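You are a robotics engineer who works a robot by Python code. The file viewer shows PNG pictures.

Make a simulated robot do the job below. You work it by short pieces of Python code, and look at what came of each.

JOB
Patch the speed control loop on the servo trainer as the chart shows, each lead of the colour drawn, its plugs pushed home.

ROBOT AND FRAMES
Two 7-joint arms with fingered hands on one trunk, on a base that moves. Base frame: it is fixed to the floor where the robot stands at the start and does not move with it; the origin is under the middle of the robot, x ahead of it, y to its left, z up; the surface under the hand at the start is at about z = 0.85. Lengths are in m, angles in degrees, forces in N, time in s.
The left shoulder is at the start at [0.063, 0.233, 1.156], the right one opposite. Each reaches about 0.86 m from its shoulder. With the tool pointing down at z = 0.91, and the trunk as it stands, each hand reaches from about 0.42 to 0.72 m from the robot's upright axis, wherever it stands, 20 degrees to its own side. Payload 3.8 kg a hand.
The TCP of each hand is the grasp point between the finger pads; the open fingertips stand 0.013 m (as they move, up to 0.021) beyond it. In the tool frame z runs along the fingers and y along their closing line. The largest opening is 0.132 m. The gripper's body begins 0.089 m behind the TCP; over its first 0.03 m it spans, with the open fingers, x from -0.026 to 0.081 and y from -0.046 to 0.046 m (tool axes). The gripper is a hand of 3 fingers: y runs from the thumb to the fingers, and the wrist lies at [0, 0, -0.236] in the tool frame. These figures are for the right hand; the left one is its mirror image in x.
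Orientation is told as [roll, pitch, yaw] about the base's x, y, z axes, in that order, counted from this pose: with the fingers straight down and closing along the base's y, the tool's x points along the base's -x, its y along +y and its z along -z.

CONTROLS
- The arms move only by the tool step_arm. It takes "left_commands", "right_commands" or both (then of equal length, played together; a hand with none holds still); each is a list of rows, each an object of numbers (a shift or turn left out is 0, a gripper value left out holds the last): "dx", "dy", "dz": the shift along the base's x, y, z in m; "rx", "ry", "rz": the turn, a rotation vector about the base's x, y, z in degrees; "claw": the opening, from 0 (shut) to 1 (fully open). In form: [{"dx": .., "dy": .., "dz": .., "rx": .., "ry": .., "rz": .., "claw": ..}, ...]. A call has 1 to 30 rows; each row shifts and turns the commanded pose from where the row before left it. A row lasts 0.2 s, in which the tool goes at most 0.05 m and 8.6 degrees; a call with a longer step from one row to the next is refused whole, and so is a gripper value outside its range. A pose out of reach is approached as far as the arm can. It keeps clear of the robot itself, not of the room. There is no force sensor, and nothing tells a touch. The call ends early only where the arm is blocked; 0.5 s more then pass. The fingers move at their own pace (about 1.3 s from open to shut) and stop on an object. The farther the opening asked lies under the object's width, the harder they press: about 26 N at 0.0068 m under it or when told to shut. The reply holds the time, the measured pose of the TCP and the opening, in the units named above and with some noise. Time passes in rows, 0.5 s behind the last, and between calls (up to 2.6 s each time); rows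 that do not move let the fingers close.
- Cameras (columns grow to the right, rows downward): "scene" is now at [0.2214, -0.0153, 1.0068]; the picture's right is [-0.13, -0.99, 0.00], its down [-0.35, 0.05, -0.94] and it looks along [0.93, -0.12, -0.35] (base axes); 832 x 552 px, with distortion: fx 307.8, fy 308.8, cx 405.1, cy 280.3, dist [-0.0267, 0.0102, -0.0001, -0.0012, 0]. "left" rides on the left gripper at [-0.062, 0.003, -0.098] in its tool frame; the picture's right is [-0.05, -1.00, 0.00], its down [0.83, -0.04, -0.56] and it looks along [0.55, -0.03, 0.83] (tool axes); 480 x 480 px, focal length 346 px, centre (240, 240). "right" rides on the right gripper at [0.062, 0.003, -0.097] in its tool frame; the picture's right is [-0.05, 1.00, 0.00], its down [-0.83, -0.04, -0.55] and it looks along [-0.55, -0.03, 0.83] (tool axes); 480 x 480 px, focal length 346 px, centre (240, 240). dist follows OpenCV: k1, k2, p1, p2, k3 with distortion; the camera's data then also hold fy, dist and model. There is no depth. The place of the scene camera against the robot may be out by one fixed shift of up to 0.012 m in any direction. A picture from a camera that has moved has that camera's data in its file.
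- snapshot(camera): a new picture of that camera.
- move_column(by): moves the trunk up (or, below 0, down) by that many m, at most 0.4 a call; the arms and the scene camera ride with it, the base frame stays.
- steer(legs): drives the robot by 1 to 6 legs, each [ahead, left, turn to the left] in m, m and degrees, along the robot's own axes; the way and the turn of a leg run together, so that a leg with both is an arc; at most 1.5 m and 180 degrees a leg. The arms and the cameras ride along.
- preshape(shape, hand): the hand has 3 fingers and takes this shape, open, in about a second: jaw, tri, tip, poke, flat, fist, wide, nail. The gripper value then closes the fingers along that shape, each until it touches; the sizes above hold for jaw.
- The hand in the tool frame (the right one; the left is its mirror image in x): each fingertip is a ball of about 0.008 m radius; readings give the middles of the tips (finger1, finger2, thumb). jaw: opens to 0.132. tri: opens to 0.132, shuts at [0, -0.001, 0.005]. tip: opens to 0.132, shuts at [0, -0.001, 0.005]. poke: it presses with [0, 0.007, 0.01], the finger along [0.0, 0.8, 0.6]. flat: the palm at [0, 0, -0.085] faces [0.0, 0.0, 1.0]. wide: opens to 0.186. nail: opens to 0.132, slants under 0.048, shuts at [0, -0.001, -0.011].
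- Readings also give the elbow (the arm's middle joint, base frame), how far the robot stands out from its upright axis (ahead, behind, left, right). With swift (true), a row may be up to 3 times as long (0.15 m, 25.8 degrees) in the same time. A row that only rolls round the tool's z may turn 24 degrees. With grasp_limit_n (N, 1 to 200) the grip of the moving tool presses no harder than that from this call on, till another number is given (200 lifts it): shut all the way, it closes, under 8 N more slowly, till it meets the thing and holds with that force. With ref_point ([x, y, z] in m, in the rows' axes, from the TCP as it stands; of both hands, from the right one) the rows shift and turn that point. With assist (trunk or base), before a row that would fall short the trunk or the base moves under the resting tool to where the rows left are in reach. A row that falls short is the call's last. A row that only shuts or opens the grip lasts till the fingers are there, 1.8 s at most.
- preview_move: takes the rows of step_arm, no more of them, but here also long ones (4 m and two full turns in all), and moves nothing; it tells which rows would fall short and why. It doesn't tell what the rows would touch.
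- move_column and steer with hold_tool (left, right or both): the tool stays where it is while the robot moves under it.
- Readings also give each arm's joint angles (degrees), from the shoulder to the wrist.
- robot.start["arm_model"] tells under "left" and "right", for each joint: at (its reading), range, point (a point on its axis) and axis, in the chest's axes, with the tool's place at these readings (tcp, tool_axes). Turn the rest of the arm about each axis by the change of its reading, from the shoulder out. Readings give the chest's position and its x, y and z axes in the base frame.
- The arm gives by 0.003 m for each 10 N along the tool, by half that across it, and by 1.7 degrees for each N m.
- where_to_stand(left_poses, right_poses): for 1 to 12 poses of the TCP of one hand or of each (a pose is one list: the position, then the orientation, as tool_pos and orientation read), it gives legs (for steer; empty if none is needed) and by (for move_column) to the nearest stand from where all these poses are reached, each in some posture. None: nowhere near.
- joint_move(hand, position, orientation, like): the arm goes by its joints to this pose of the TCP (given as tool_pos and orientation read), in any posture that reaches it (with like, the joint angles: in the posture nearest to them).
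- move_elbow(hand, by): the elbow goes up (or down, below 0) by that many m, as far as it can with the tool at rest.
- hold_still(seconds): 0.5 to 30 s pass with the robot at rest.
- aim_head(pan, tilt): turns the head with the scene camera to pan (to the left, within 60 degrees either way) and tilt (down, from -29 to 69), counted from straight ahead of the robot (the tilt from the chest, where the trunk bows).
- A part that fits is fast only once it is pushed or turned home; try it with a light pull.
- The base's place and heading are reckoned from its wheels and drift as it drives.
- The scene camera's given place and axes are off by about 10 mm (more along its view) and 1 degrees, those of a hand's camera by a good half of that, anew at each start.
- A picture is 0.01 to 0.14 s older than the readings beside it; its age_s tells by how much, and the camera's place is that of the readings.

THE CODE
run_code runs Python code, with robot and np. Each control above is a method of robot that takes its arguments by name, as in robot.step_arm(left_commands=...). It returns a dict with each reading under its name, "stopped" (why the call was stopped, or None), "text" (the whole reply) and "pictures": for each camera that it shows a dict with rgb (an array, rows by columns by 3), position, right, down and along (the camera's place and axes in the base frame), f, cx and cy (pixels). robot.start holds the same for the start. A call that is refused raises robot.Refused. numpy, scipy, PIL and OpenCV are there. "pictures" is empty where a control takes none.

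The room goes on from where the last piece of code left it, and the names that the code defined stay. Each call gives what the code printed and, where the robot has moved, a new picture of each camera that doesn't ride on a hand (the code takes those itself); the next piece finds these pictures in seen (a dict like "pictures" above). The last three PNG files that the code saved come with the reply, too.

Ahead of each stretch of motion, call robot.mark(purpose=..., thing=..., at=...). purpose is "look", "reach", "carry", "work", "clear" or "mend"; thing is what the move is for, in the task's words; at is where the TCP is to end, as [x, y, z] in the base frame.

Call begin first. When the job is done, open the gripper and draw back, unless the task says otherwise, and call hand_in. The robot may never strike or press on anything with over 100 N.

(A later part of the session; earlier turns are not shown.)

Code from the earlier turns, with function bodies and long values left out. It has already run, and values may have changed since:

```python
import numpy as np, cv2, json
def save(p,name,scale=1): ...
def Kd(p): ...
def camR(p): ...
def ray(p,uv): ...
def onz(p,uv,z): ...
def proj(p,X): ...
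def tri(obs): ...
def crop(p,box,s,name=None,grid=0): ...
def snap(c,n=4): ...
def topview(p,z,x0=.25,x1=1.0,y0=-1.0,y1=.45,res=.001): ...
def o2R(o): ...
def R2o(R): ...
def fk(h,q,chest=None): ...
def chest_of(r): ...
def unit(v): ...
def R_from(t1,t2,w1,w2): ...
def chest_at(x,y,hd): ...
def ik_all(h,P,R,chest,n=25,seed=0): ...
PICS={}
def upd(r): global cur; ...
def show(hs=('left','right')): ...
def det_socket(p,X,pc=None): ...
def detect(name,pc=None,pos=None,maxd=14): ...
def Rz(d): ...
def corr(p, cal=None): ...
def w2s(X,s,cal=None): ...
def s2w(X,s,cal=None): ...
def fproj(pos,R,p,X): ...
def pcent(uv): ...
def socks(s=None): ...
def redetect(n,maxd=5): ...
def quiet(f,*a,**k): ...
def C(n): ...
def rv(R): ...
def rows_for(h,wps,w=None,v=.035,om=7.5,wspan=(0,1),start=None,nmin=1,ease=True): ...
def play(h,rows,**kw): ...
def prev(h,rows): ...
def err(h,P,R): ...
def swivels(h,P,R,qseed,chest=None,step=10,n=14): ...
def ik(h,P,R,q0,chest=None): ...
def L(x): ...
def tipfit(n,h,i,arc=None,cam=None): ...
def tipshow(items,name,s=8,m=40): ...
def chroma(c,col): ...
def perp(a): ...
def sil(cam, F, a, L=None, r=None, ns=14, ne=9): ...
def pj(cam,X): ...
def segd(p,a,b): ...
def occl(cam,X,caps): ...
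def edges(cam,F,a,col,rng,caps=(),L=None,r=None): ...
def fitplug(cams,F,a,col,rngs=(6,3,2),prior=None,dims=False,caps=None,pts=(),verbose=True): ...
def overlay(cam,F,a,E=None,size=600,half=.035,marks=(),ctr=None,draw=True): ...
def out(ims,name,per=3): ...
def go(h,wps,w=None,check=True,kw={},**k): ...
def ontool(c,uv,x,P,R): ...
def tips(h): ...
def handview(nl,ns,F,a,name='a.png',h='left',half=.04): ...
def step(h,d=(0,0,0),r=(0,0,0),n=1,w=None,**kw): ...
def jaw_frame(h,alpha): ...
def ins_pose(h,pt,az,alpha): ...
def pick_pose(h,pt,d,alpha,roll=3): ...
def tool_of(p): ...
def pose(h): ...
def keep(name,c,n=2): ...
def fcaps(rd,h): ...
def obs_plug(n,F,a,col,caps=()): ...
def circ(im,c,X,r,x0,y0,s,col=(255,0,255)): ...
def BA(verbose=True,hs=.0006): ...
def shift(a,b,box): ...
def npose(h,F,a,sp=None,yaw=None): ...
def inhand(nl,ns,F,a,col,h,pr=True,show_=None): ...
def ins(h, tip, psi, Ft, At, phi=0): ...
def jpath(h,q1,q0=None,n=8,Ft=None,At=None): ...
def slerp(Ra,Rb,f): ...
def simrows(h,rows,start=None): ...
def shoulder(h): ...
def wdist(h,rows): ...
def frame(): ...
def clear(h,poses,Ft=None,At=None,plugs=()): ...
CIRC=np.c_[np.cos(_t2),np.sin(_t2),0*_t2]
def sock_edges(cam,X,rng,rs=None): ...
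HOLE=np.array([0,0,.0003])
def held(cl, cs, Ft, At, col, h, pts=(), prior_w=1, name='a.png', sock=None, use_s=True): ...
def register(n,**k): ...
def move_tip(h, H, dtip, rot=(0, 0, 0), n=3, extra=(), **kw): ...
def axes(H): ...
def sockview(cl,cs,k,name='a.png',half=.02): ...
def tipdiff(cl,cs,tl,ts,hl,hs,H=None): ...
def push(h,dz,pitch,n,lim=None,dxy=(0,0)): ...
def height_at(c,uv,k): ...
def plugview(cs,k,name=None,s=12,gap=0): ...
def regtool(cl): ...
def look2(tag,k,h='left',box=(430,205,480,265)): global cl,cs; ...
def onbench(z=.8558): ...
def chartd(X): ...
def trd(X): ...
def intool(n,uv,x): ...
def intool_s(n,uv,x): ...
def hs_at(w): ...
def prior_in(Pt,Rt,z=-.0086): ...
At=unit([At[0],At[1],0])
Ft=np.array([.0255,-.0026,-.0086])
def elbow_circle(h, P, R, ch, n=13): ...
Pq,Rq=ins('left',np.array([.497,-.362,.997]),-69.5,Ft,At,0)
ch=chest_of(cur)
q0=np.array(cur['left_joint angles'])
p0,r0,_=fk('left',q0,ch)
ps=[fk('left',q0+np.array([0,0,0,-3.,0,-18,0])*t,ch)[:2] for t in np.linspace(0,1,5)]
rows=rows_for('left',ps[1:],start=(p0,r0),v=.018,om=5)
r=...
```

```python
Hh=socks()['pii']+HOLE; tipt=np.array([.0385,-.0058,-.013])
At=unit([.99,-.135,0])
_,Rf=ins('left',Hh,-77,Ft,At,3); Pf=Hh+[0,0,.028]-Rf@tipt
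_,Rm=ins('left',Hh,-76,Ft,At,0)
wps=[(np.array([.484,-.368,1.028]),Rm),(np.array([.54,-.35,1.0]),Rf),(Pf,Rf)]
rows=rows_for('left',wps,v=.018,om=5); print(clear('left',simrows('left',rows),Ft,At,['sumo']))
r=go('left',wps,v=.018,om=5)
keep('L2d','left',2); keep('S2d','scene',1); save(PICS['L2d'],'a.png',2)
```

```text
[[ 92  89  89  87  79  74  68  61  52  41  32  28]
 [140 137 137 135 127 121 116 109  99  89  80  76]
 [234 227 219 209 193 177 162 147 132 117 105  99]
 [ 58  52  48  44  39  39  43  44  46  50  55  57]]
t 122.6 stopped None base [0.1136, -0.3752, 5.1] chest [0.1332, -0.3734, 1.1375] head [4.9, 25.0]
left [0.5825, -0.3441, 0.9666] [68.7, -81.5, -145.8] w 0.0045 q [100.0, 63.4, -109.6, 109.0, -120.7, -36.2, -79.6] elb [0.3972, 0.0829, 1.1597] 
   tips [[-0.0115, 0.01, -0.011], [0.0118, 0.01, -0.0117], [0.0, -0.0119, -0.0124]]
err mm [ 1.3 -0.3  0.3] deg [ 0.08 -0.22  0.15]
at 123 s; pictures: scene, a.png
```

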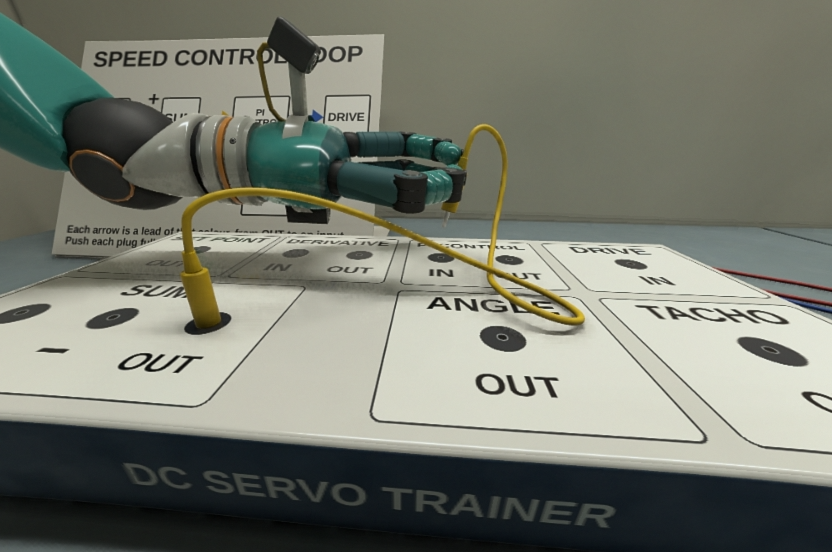

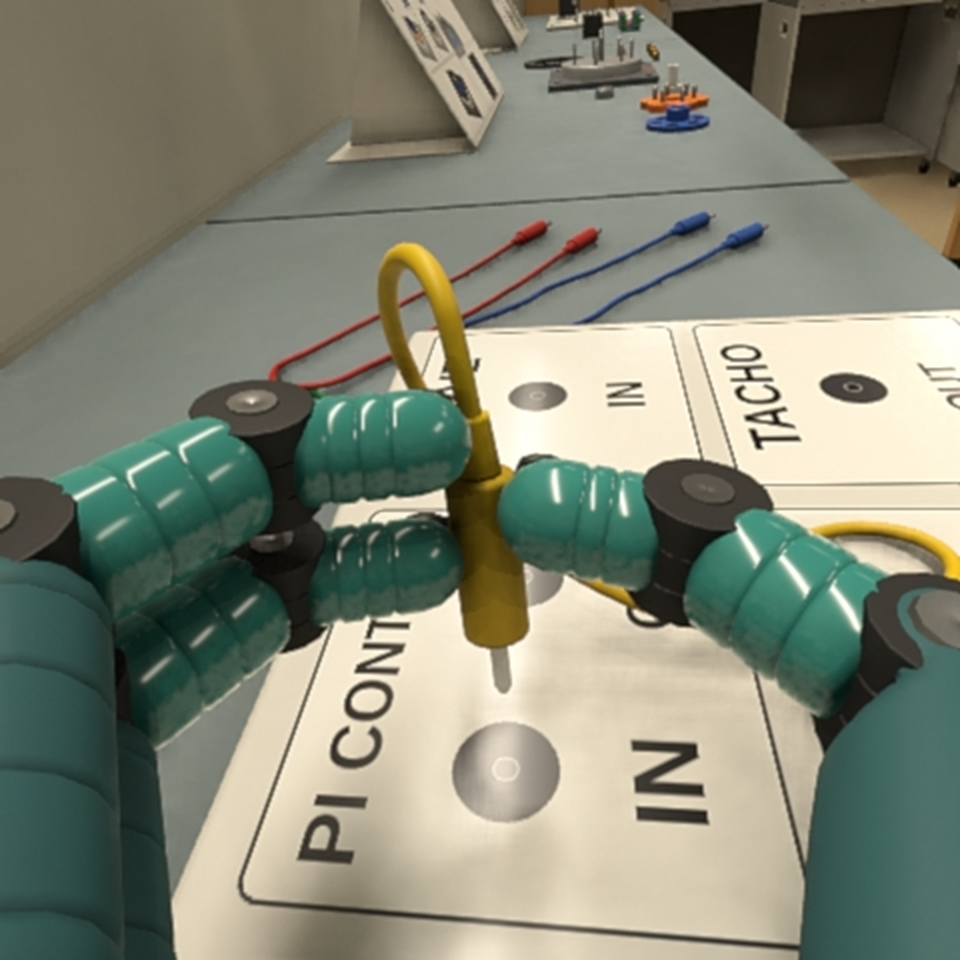

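```python
keep('S2d','scene',3)
cl=register('L2d',skip=['sumo']); cs=register('S2d',skip=['sumo'])
out([crop(cl,(215,300,295,420),8,None,10),crop(cs,(420,190,476,270),12,None,10)],'a.png')
print(pj(cl,Hh),pj(cs,Hh))
```

```text
L2d reg [-1.89 -0.51 -1.17  0.24  4.18 -2.26  0.09] {'tacho': 36, 'pii': 36, 'drive': 36} rms 0.21
S2d reg [-0.37  0.2  -0.09  0.2  -0.19  0.09  0.04] {'sump': 26, 'summ': 36, 'angle': 36, 'tacho': 36, 'setp': 19, 'deri': 36, 'dero': 36, 'pii': 27, 'pio': 36, 'drive': 36} rms 0.12
[[252.3458 383.6863]] [[440.4865 256.952 ]]
at 123 s; pictures: a.png
```

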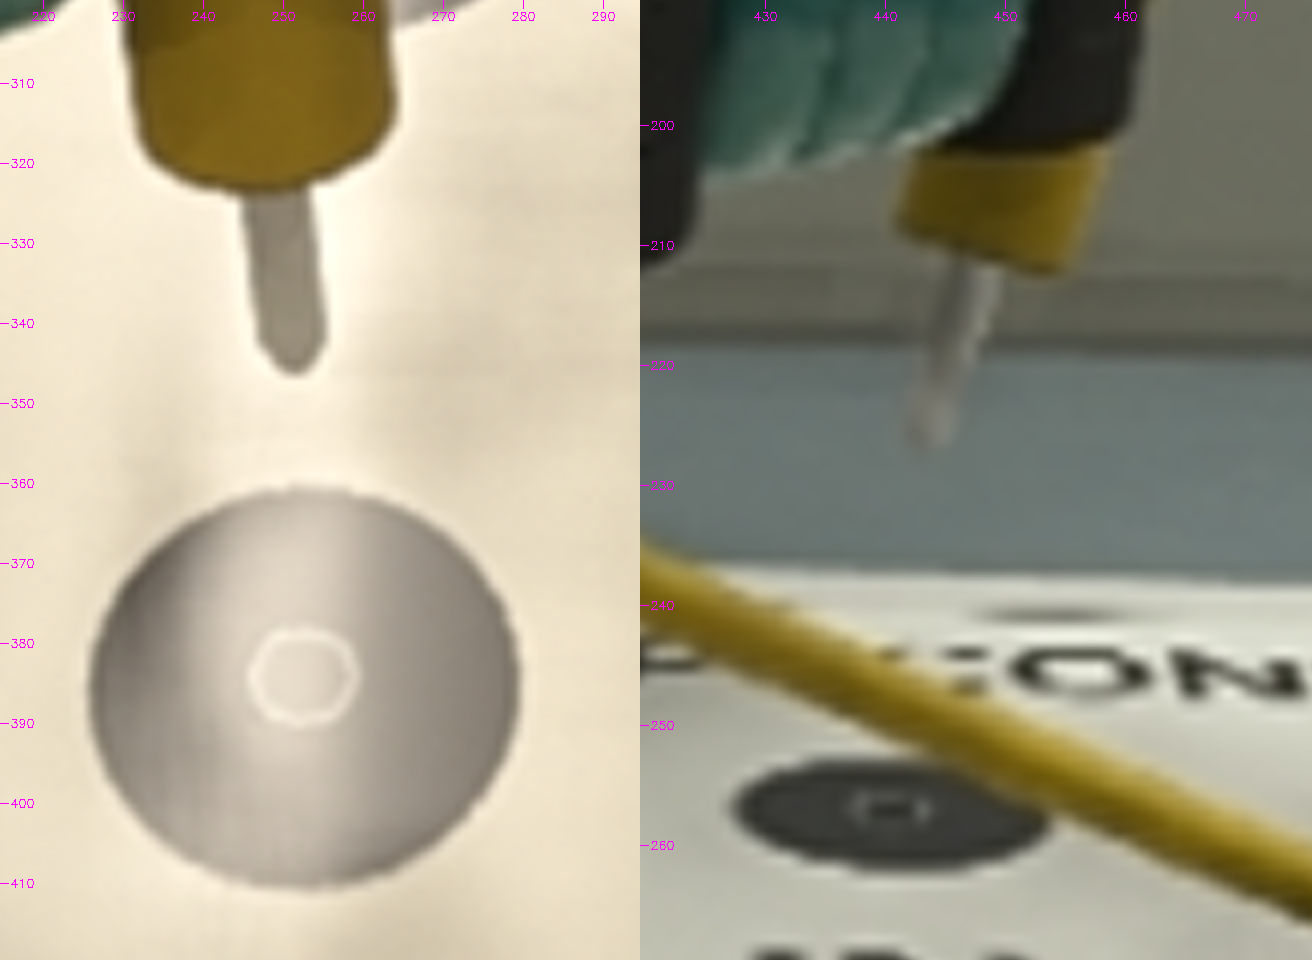

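```python
d=tipdiff(cl,cs,(251.2,341.7),(443.7,225.2),(252.5,384.2),(440.4,257.0))
Pt,Rt=regtool(cl); T,e=tri([(cl,(251.2,341.7)),(cs,(443.7,225.2))]); print(e,(Rt.T@(T-Pt)*1e3).round(1))
def axis_from(lines):
    # each line: camera, two pixels on the plug's axis
    N=[np.cross(ray(c,u1),ray(c,u2)) for c,u1,u2 in lines]; a=unit(np.cross(*N)); return a*np.sign(-a[2])
a=axis_from([(cl,(251.2,341.7),(237,209.5)),(cs,(443.7,225.2),(450.3,202.5))]); fw=unit(Rt[:,2]*[1,1,0]); sd=np.cross([0,0,1],fw)
print(a,Rt.T@a,'fwd %.1f left %.1f'%(np.degrees(a@fw),np.degrees(a@sd)),'pitch',np.degrees(-Rt[2,2]))
print('palm etc. at touch',clear('left',[(Pt-d,Rt)]))
```

```text
tip-hole mm [-1.21 -1.25 25.43] res [-0.  -0.5 -0.2  0.1] hole vs model [ 578.9 -327.4  898.7]
[array([-0.0604, -0.6685]), array([-0.2462,  0.18  ])] [ 38.5  -6.  -12.8]
[-0.0577  0.2238 -0.9729] [ 0.974  -0.1383 -0.1793] fwd -13.2 left -0.3 pitch 3.028815823795888
palm etc. at touch [[  15]
 [  63]
 [  87]
 [1000]]
at 123 s; pictures: none, as the robot has not moved
```

```python
robot.mark(purpose='work',thing='second plug of the yellow lead into PI CONTROL IN',at=[0.580,-0.335,0.918])
dd=-d+[0,0,.0022]
rows=[dict(dx=float(dd[0]*f),dy=float(dd[1]*f),dz=float(dd[2]*f)) for f in (.3,.35,.25,.1)]
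r=play('left',rows); show(['left'])
keep('L2e','left',2); keep('S2e','scene',3)
cl=register('L2e',skip=['sumo','pii']); cs=register('S2e',skip=['sumo','pii'])
out([crop(cl,(215,290,295,390),8,None,10),crop(cs,(415,222,465,272),16,None,10)],'a.png')
print(pj(cl,Hh),pj(cs,Hh))
```

```text
t 123.7 stopped None base [0.1136, -0.3752, 5.1] chest [0.1333, -0.3734, 1.1375] head [4.9, 25.0]
left [0.5851, -0.3427, 0.9415] [68.7, -81.5, -145.8] w 0.0045 q [97.1, 61.5, -109.7, 106.1, -121.8, -37.8, -80.5] elb [0.3992, 0.0799, 1.1466] 
   tips [[-0.0123, 0.0106, -0.0095], [0.0118, 0.01, -0.0117], [0.0, -0.0119, -0.0124]]
L2e reg [-0.61  0.41 -2.29 -0.12  0.3  -3.15 -0.06] {'tacho': 36, 'drive': 36} rms 0.13
S2e reg [-0.46  0.2  -0.13  0.35 -0.21  0.09  0.04] {'sump': 26, 'summ': 36, 'angle': 36, 'tacho': 36, 'setp': 19, 'deri': 24, 'dero': 36, 'pio': 28, 'drive': 36} rms 0.16
[[252.3477 344.228 ]] [[440.4933 256.9318]]
at 124 s; pictures: scene, a.png
```

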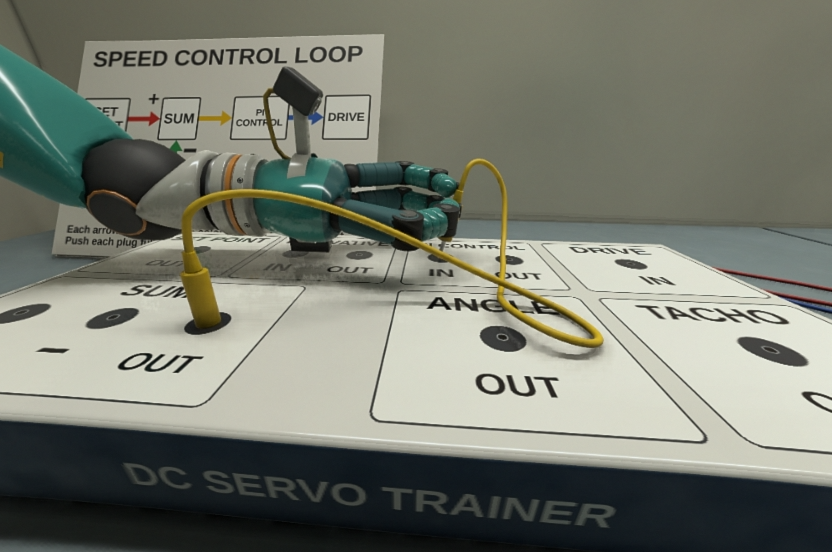

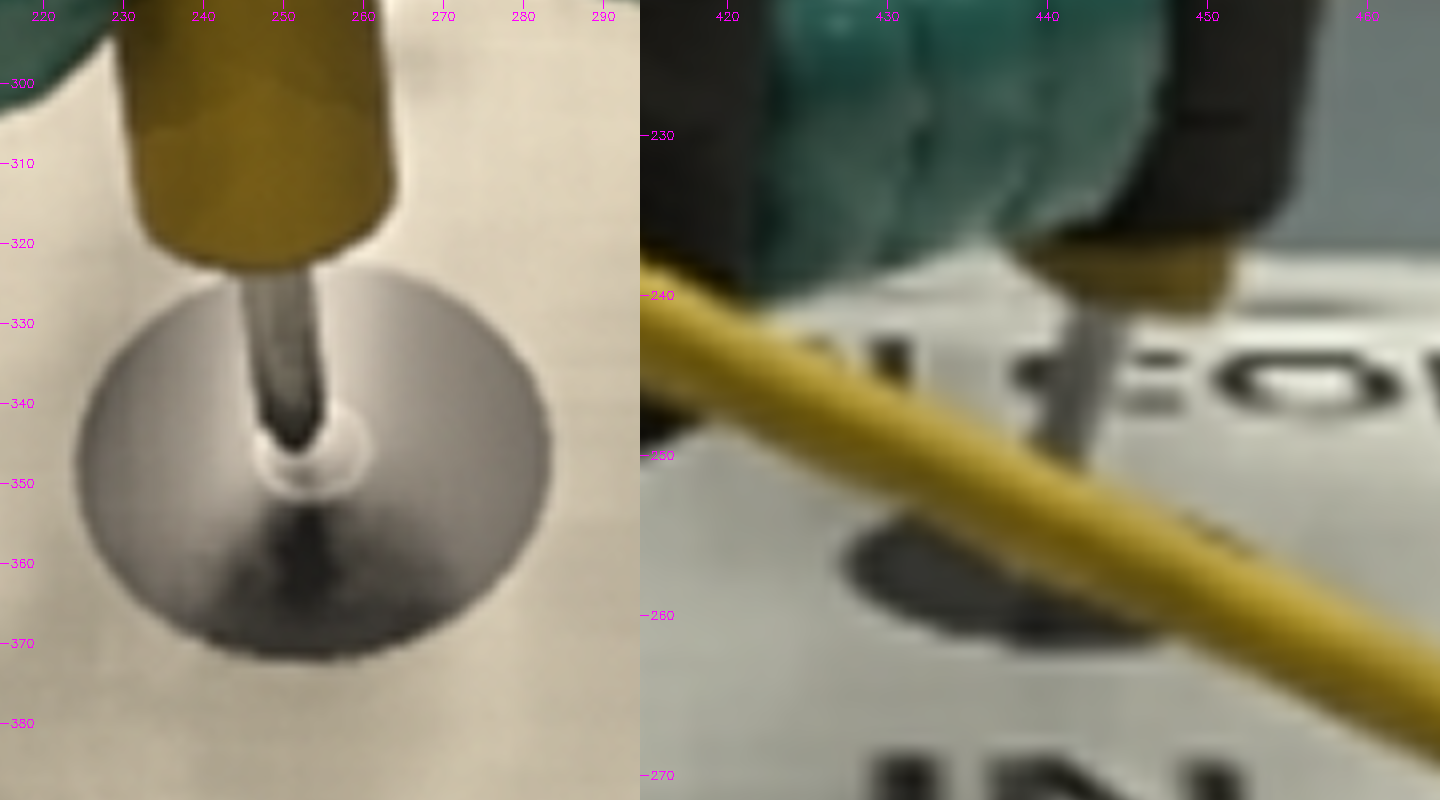

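```python
d=tipdiff(cl,cs,(251.1,341.5),(439.9,254.2),(253.5,345.7),(440.4,257.0))
Pt,Rt=regtool(cl); fw=unit(Rt[:,2]*[1,1,0]); sd=np.cross([0,0,1],fw); print('fwd %.2f left %.2f'%(d@fw*1e3,d@sd*1e3))
assert abs(d@fw)<.002 and abs(d@sd)<.002
d1=-d*[1,1,0]+fw*.0002; d2=np.array([0,0,-(d[2]+.0035)])-fw*.0004
rows=[dict(dx=float(d1[0]),dy=float(d1[1]))]+[dict(dx=float(d2[0]/3),dy=float(d2[1]/3),dz=float(d2[2]/3))]*3
r=play('left',rows); show(['left'])
keep('L2f','left',2); keep('S2f','scene',3)
cl=register('L2f',skip=['sumo','pii']); cs=register('S2f',skip=['sumo','pii'])
out([crop(cl,(215,290,295,390),8,None,10),crop(cs,(415,222,465,272),16,None,10)],'a.png')
```

```text
tip-hole mm [0.63 0.35 0.7 ] res [ 0.1  0.8  0.3 -0.2] hole vs model [ 578.6 -327.3  898.7]
fwd -0.20 left 0.69
t 124.9 stopped None base [0.1136, -0.3752, 5.1] chest [0.1332, -0.3735, 1.1376] head [4.9, 25.0]
left [0.5834, -0.3422, 0.9379] [69.1, -81.4, -146.2] w 0.0042 q [96.6, 61.2, -109.6, 105.9, -121.8, -37.9, -80.9] elb [0.4022, 0.0775, 1.1428] 
   tips [[-0.0123, 0.0106, -0.0095], [0.0118, 0.01, -0.0117], [0.0001, -0.0116, -0.0123]]
L2f reg [-0.81  0.23 -0.72 -0.13  0.32 -2.77 -0.07] {'tacho': 36, 'drive': 36} rms 0.13
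S2f reg [-0.46  0.26 -0.13  0.41 -0.08  0.02  0.05] {'sump': 26, 'summ': 36, 'angle': 36, 'tacho': 36, 'setp': 19, 'deri': 22, 'dero': 36, 'pio': 30, 'drive': 36} rms 0.22
at 125 s; pictures: scene, a.png
```

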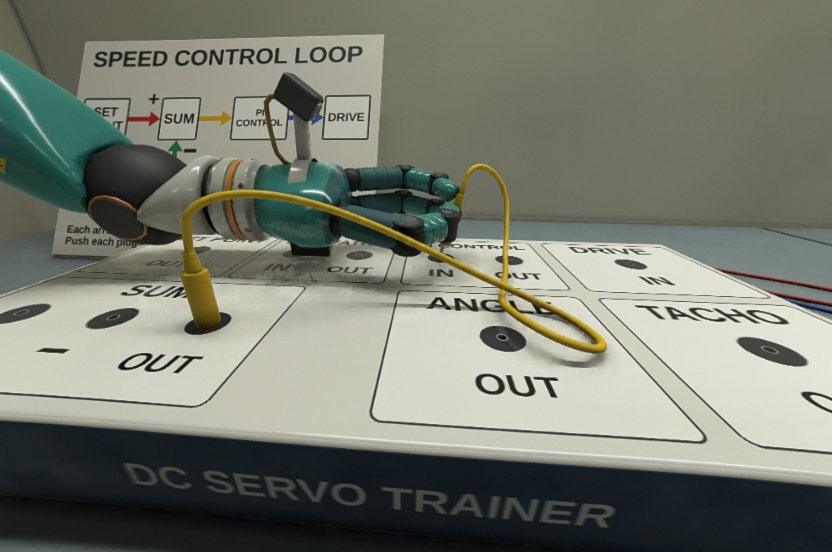

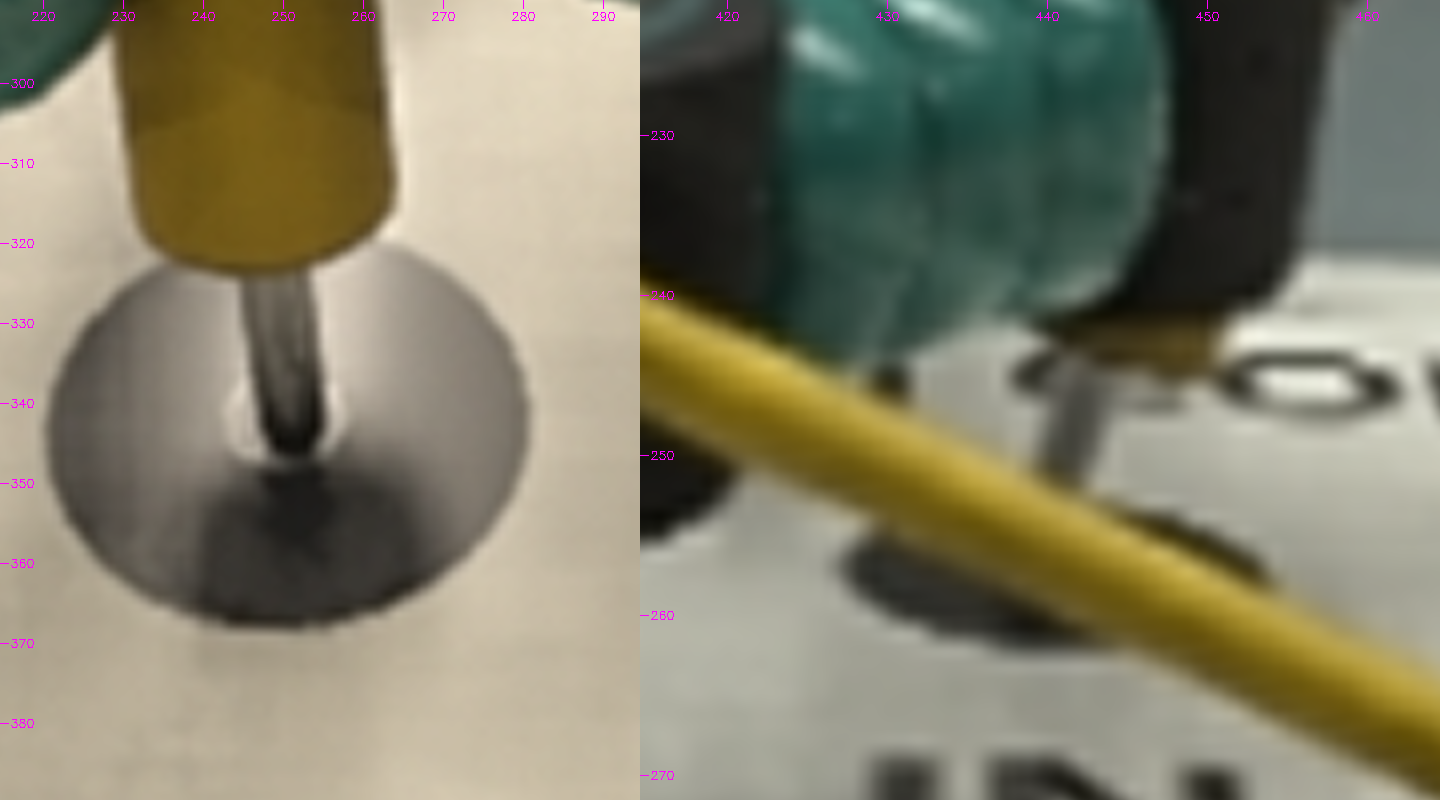

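```python
rows=[dict(dx=float(-fw[0]*b),dy=float(-fw[1]*b),dz=-z) for b,z in ((.0008,.001),(.0018,.0005),(.0022,.0003),(.002,.0002))]
r=play('left',rows); show(['left'])
keep('L2g','left',2); keep('S2g','scene',3)
cl=register('L2g',skip=['sumo','pii']); cs=register('S2g',skip=['sumo','pii'])
out([crop(cl,(195,180,305,380),5,None,10),crop(cs,(410,175,480,275),10,None,10)],'a.png')
```

```text
t 126.6 stopped None base [0.1136, -0.3752, 5.1] chest [0.1332, -0.3735, 1.1375] head [4.9, 25.0]
left [0.5815, -0.3352, 0.9369] [68.7, -81.7, -145.8] w 0.0037 q [96.4, 62.0, -110.1, 106.1, -122.6, -38.6, -80.6] elb [0.4019, 0.0816, 1.1431] 
   tips [[-0.0123, 0.0106, -0.0095], [0.0118, 0.01, -0.0117], [-0.0002, -0.0119, -0.0113]]
L2g reg [-0.85  0.13 -1.84 -0.08  0.37 -1.7  -0.13] {'tacho': 36, 'drive': 36} rms 0.16
S2g reg [-0.39  0.16 -0.12  0.31 -0.24  0.11  0.03] {'sump': 25, 'summ': 36, 'angle': 35, 'tacho': 36, 'setp': 19, 'dero': 36, 'pio': 28, 'drive': 36} rms 0.14
at 127 s; pictures: scene, a.png
```

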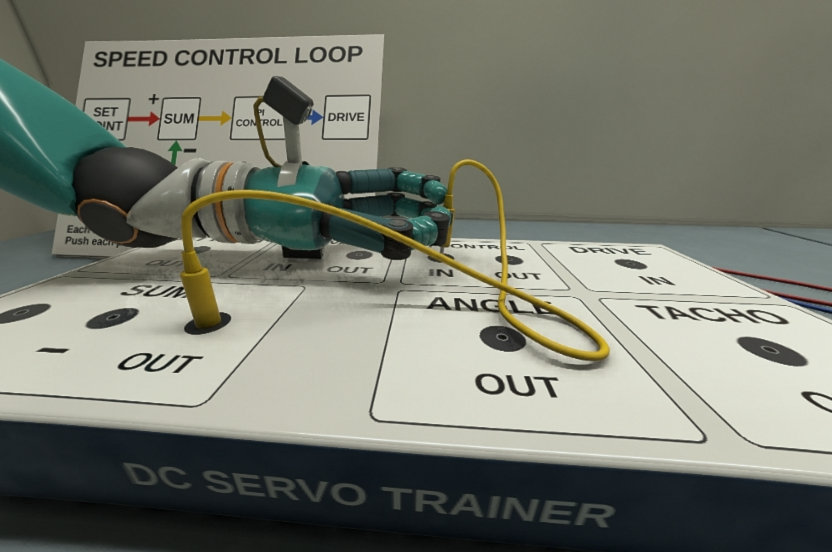

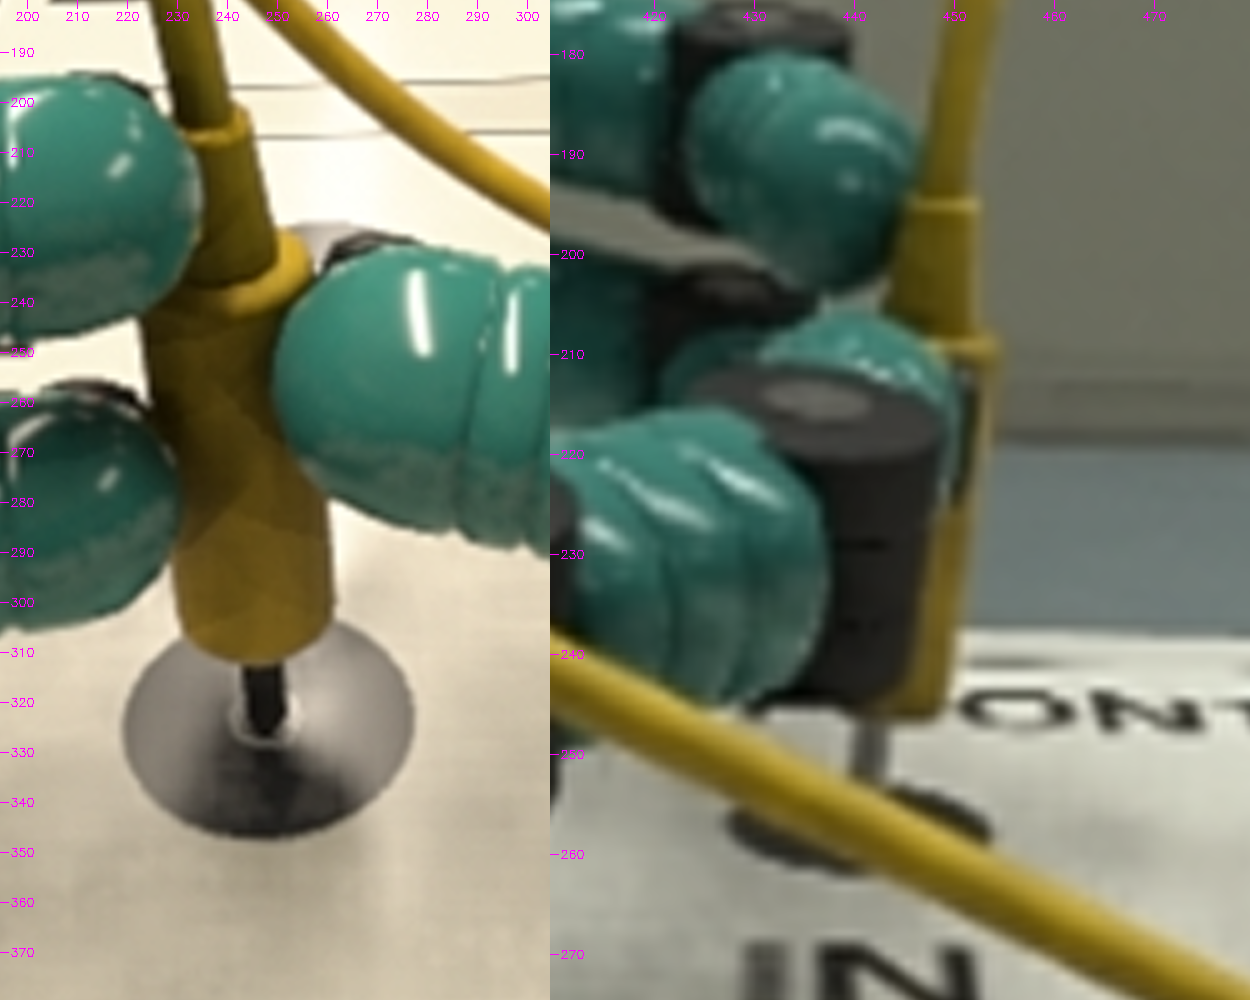

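```python
def lean(cl,cs,ul,us,hl,hs,k):
    T,e1=tri([(cl,ul),(cs,us)]); O,e2=tri([(cl,hl),(cs,hs)]); d=T-O; Pt,Rt=regtool(cl); fw=unit(Rt[:,2]*[1,1,0]); sd=np.cross([0,0,1],fw)
    print('above hole %.1f mm; fwd %.2f left %.2f mm; lean deg %.1f %.1f'%(d[2]*1e3,d@fw*1e3,d@sd*1e3,np.degrees(d@fw/d[2]),np.degrees(d@sd/d[2])),'res',np.round(np.array(e1)-np.array(e2),1).ravel(),'in tool',(Rt.T@(T-Pt)*1e3).round(1)); return d
lean(cl,cs,(238,204),(448.7,194.8),(247.8,322.5),(440.4,257.0),'pii')
lean(cl,cs,(240,233),(446.5,209),(247.8,322.5),(440.4,257.0),'pii')
```

```text
above hole 50.6 mm; fwd 3.71 left -1.10 mm; lean deg 4.2 -1.2 res [-0.  -0.4 -0.1  0.2] in tool [-14.    0.9  -4.6]
above hole 40.0 mm; fwd 2.84 left -0.76 mm; lean deg 4.1 -1.1 res [ 0.1  0.5  0.1 -0.2] in tool [-3.4 -0.2 -4.9]
at 127 s; pictures: none, as the robot has not moved
```

```python
def look3(tag,k,h='left',skip=('sumo',),box=(195,180,305,380),n=2):
    global cl,cs
    hn=('L' if h=='left' else 'R')+tag; keep(hn,h,1); keep('S'+tag,'scene',n)
    sk=list(skip)+[k]; cl=register(hn,skip=sk,verbose=False); cs=register('S'+tag,skip=sk,verbose=False)
    X=socks()[k]+HOLE; Pt,Rt=regtool(cl); print('tool',Pt,'pitch %.2f roll %.2f'%(np.degrees(-Rt[2,2]),np.degrees(Rt[2,1])))
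    u0,u1=pj(cs,np.array([X,X+[0,0,.03]])); hgt=np.linalg.norm(u0-u1); s=max(2,int(round(1000/(hgt*2.6)))); H_=1000//s; W_=760//s; c=(u0+u1)/2+(u1-u0)*.35
    b=(int(c[0]-W_/2),int(c[1]-H_/2)); b=b+(b[0]+W_,b[1]+H_); im2=crop(cs,b,s,None,10); im1=crop(cl,box,5,None,10)
    for im,cam,bb,ss in((im1,cl,box,5),(im2,cs,b,s)):
        for dz in(0,.03,.04):
            u=pj(cam,X+[0,0,dz])[0]; cv2.drawMarker(im,(int((u[0]-bb[0]+.5)*ss),int((u[1]-bb[1]+.5)*ss)),(255,60,60),cv2.MARKER_CROSS,13,1)
    hh=min(len(im1),len(im2)); out([im1[:hh],im2[:hh]],'a.png'); print('hole px',pj(cl,X)[0].round(1),u0.round(1),'home shoulder px',u1.round(1))
dxy=-fw*.0022+sd*.0007
r=push('left',.007,2.,4,10,(float(dxy[0]),float(dxy[1])))
look3('2h','pii')
```

```text
t 127.9 stopped None base [0.1136, -0.3752, 5.1] chest [0.1321, -0.3737, 1.1381] head [4.9, 25.0]
left [0.581, -0.3345, 0.931] [57.8, -80.6, -135.1] w 0.0037 q [97.3, 62.2, -111.0, 106.2, -123.4, -37.4, -79.6] elb [0.3976, 0.0855, 1.1474] 
   tips [[-0.0119, 0.0103, -0.0107], [0.0118, 0.01, -0.0117], [-0.0002, -0.0119, -0.0113]]
tool [ 0.5802 -0.3324  0.9295] pitch 4.94 roll 7.71
hole px [246.8 305.4] [440.3 257.1] home shoulder px [442.1 221.5]
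at 128 s; pictures: scene, a.png
```

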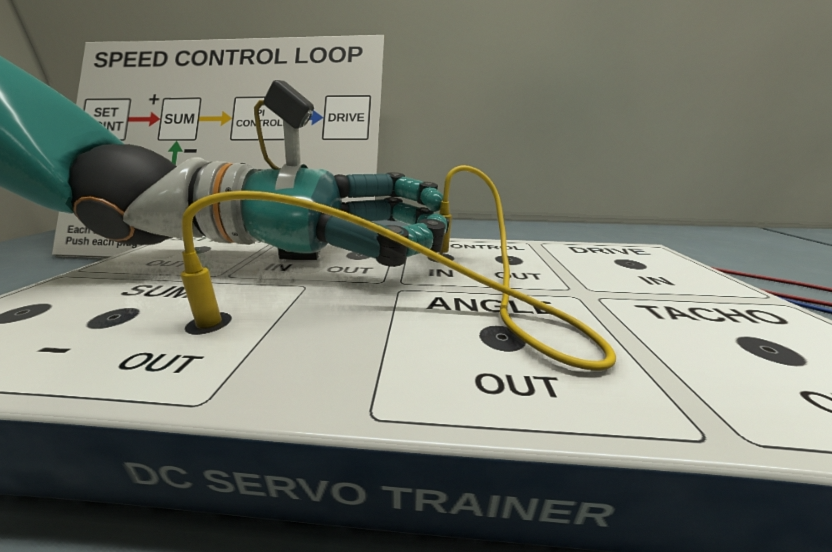

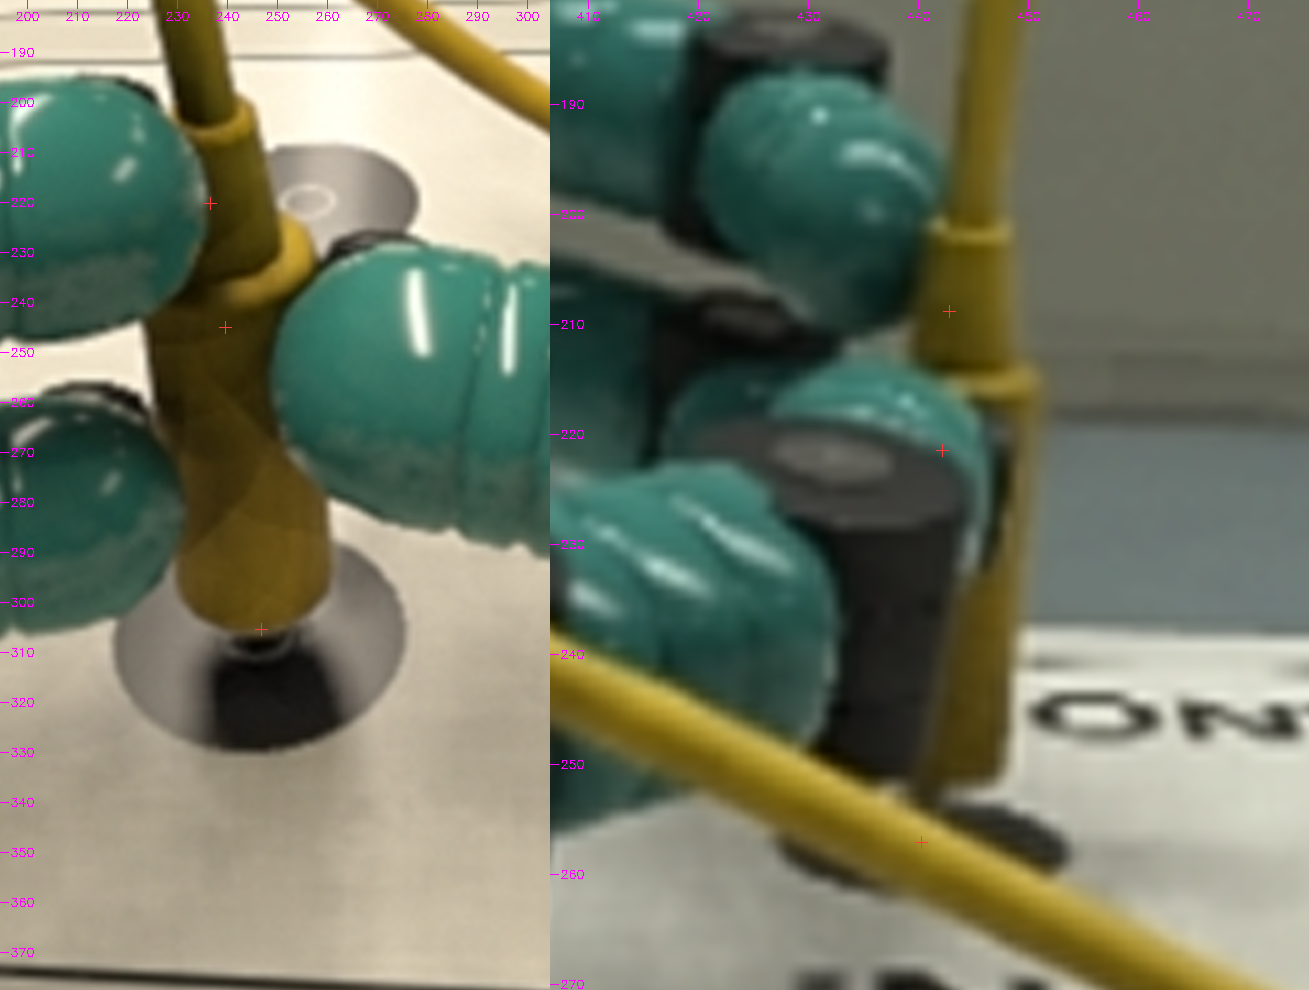

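```python
dxy=-fw*.0008+sd*.0004
r=push('left',.009,1.5,4,10,(float(dxy[0]),float(dxy[1])))
look3('2i','pii')
```

```text
t 129.2 stopped None base [0.1136, -0.3752, 5.1] chest [0.1317, -0.3736, 1.1382] head [4.9, 25.0]
left [0.5801, -0.3335, 0.9273] [51.7, -79.9, -129.1] w 0.0037 q [97.6, 62.0, -111.5, 105.9, -123.8, -36.5, -79.1] elb [0.3975, 0.0828, 1.1478] 
   tips [[-0.0122, 0.0109, -0.0095], [0.0118, 0.01, -0.0117], [-0.0002, -0.0119, -0.0113]]
tool [ 0.5809 -0.3317  0.9245] pitch 6.20 roll 7.73
hole px [248.  294.4] [440.4 257.2] home shoulder px [442.3 221.7]
at 129 s; pictures: scene, a.png
```

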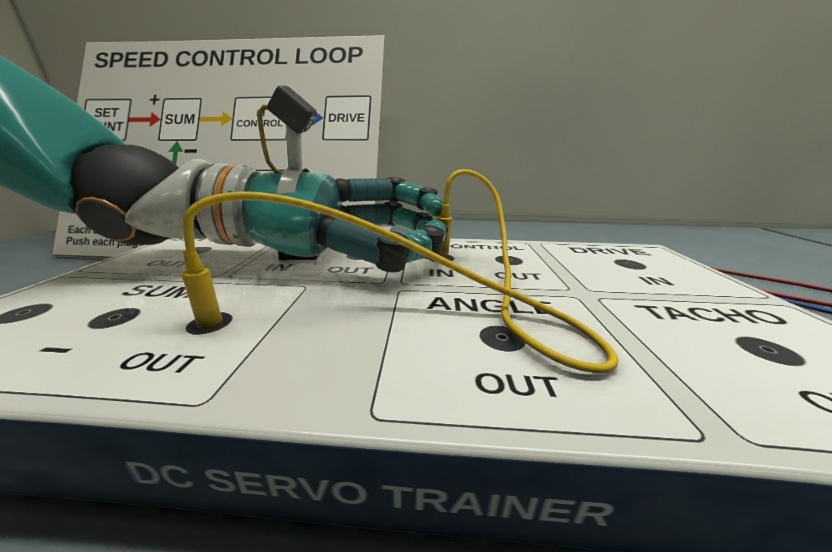

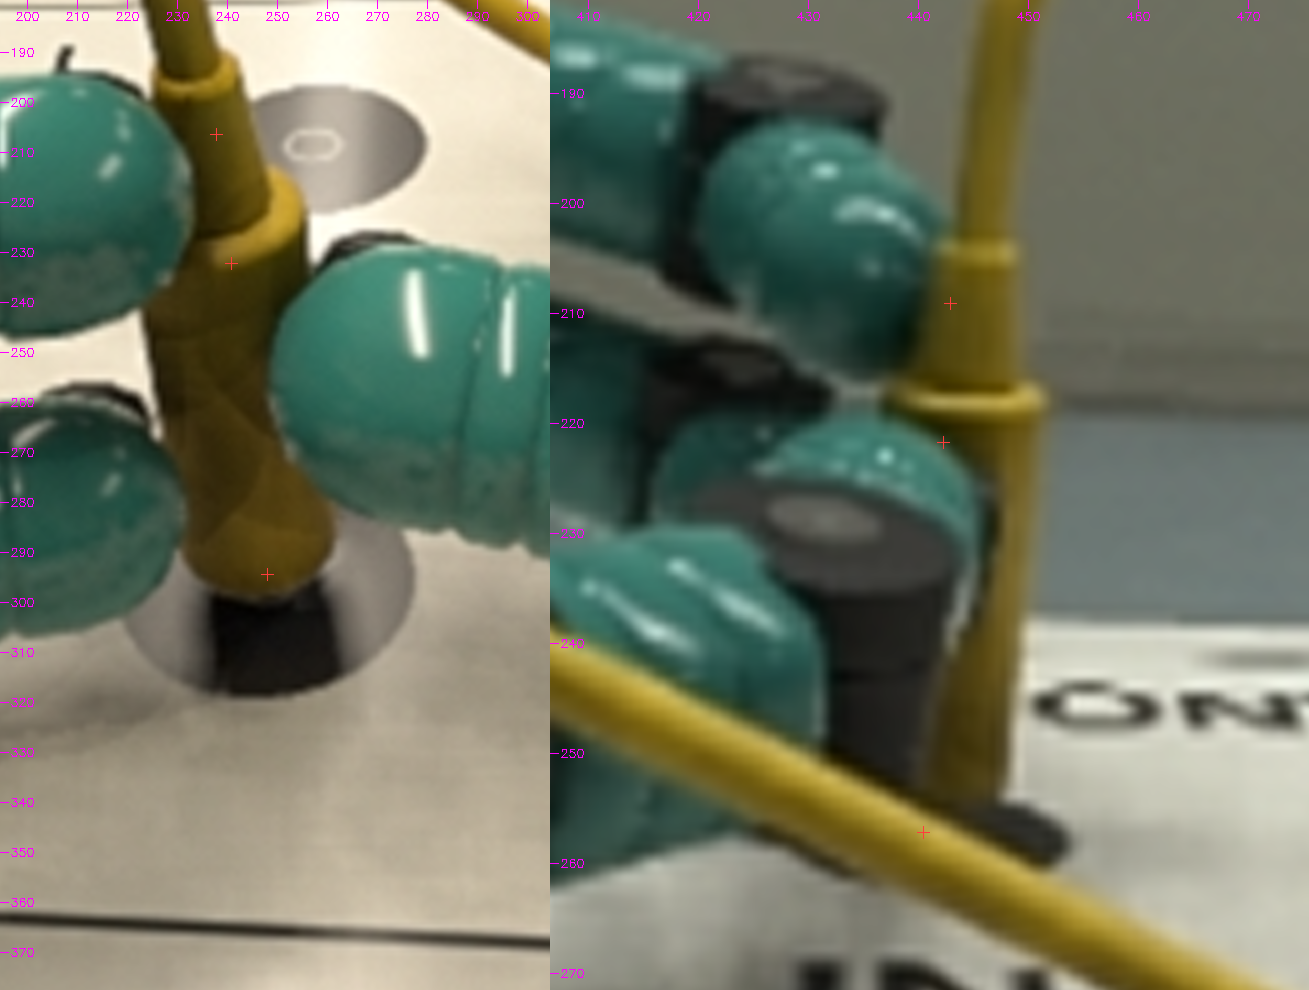

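```python
dxy=-fw*.0016-sd*.0008
r=push('left',.006,.6,3,10,(float(dxy[0]),float(dxy[1])))
look3('2j','pii')
```

```text
t 130.0 stopped None base [0.1136, -0.3752, 5.1] chest [0.1324, -0.374, 1.1382] head [4.9, 25.0]
left [0.5807, -0.3321, 0.9215] [51.7, -79.5, -129.3] w 0.0038 q [97.3, 61.8, -111.7, 105.4, -124.4, -36.7, -79.3] elb [0.4002, 0.0843, 1.1492] 
   tips [[-0.0118, 0.0093, -0.0094], [0.0118, 0.01, -0.0117], [-0.0002, -0.0119, -0.0113]]
tool [ 0.5807 -0.3308  0.9202] pitch 6.47 roll 8.00
hole px [247.1 284.6] [440.4 257.2] home shoulder px [442.2 221.7]
at 130 s; pictures: scene, a.png
```

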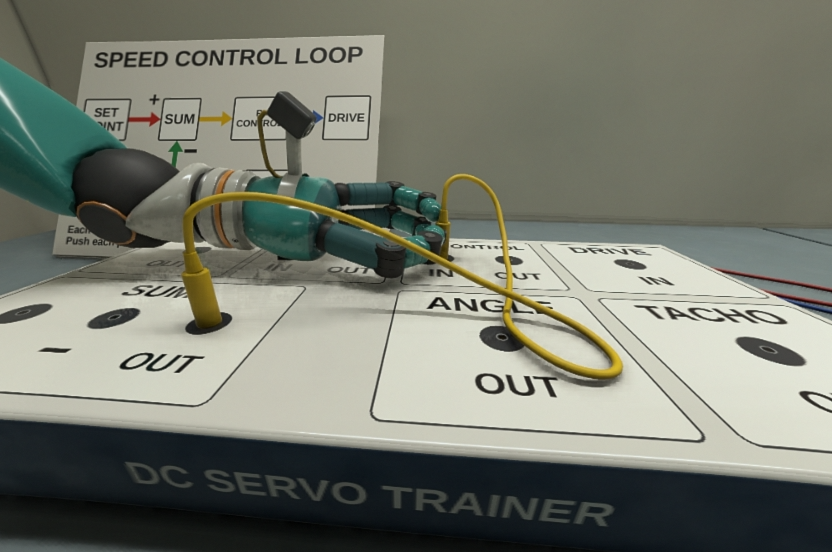

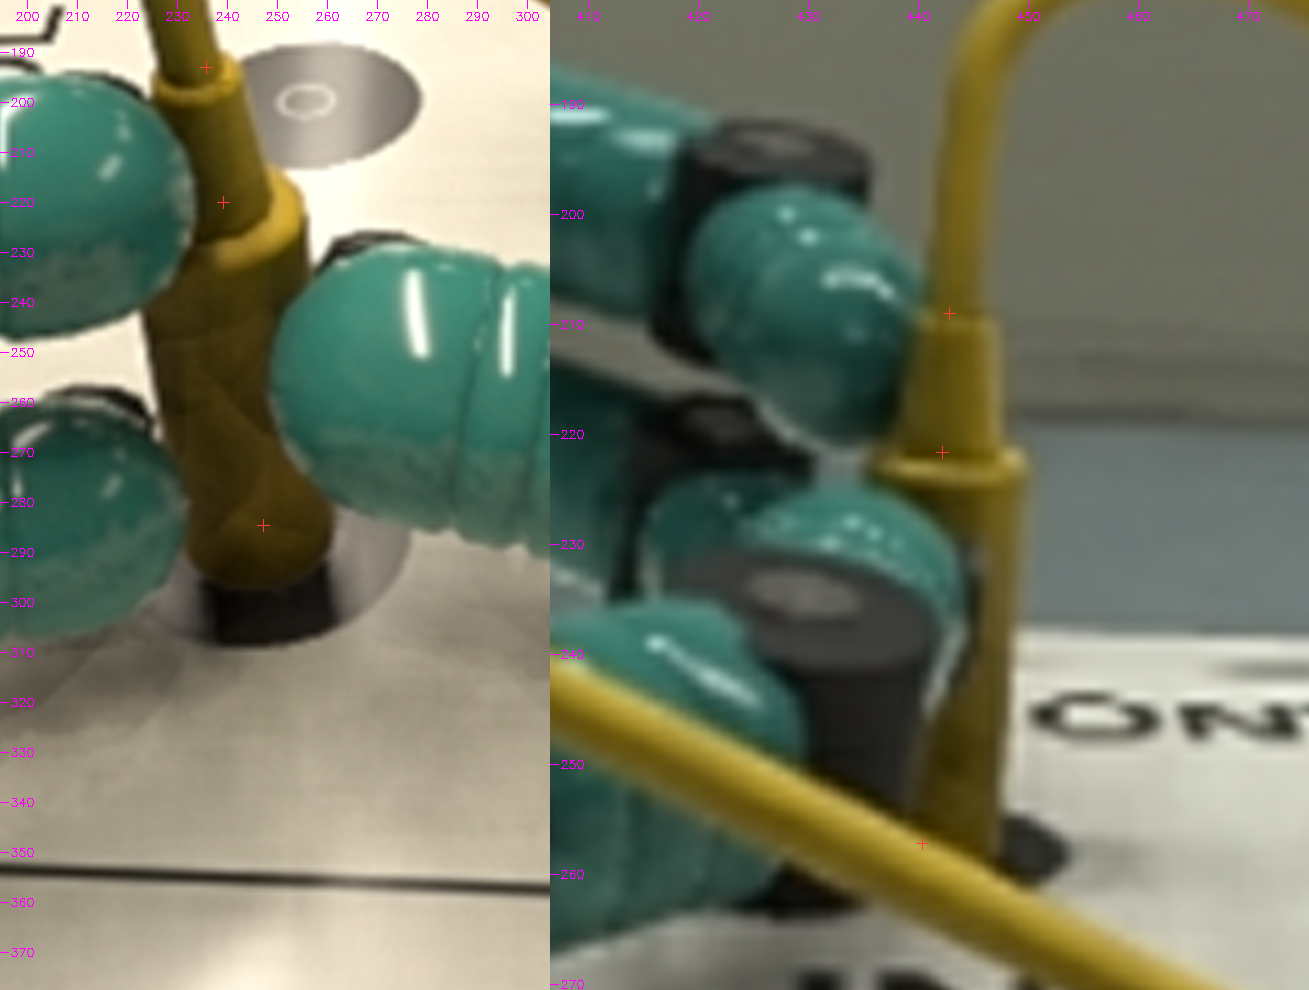

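```python
def plugview(cs,ks,name='b.png',size=700):
    ims=[]
    for k in ks:
        X=socks()[k]+HOLE; uv=pj(cs,X+[0,0,.018])[0]; hgt=np.linalg.norm(np.diff(pj(cs,np.array([X,X+[0,0,.03]])),axis=0)); s=max(2,int(size/(hgt*2.0))); m=size//s//2+1
        b=(int(uv[0])-m,int(uv[1])-m); im=crop(cs,b+(b[0]+2*m,b[1]+2*m),s,None,10)
        for z,rr in((0,.0058),(.03,.0058),(.04,.003)):
            for q in pj(cs,X+[0,0,z]+rr*CIRC[::2]): cv2.circle(im,(int((q[0]-b[0]+.5)*s),int((q[1]-b[1]+.5)*s)),1,(0,255,255),-1)
        ims.append(im[:size,:size])
    out(ims,name,per=3 if len(ims)!=4 else 2)
plugview(cs,['sumo','pii'])
```

```text
at 130 s; pictures: b.png
```

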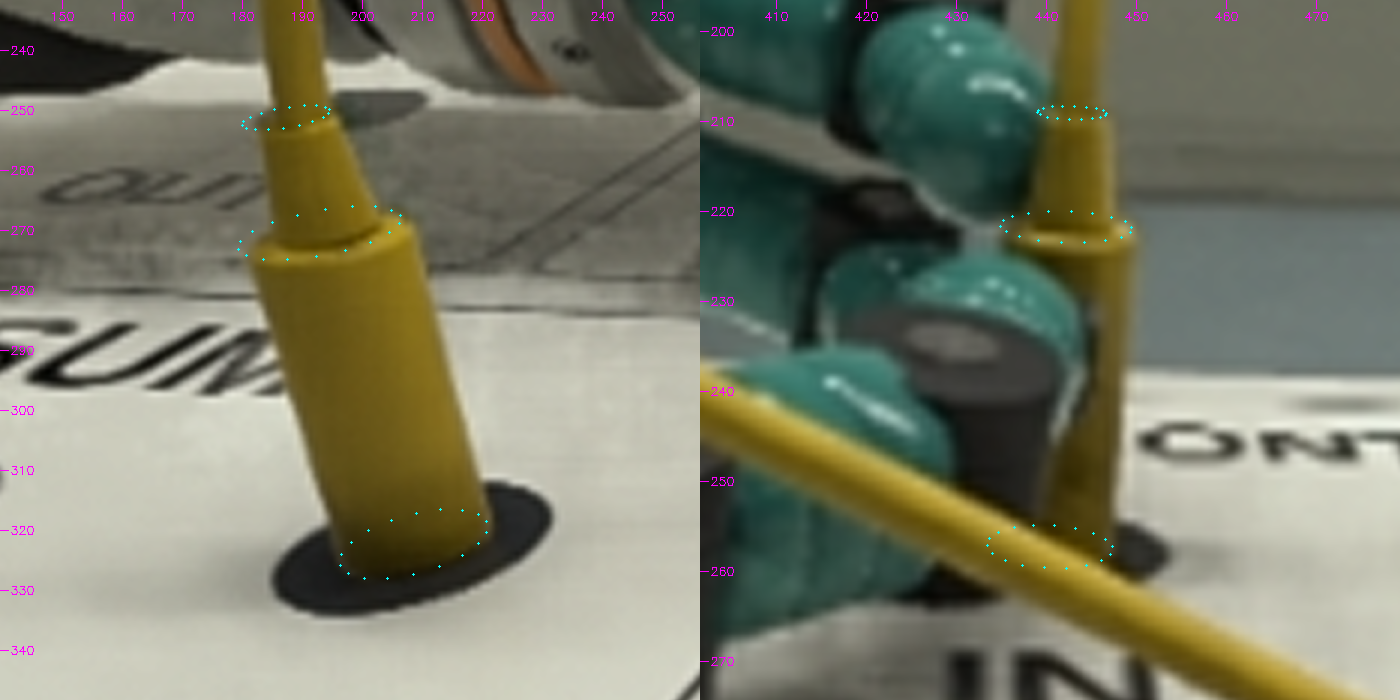

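```python
r=push('left',-.0092,0,3,10)
look3('2k','pii'); plugview(cs,['sumo','pii'])
```

```text
t 131.0 stopped None base [0.1136, -0.3752, 5.1] chest [0.1329, -0.3738, 1.1381] head [4.9, 25.0]
left [0.5801, -0.331, 0.9229] [47.2, -79.3, -124.8] w 0.004 q [97.9, 62.4, -111.8, 106.3, -124.3, -35.6, -78.9] elb [0.3966, 0.0838, 1.1501] 
   tips [[-0.0118, 0.0093, -0.0094], [0.0118, 0.01, -0.0117], [-0.0002, -0.0119, -0.0113]]
tool [ 0.5802 -0.3298  0.9209] pitch 7.33 roll 7.68
hole px [246.2 283.2] [440.3 256.6] home shoulder px [442.1 220.9]
at 131 s; pictures: scene, a.png, b.png
```

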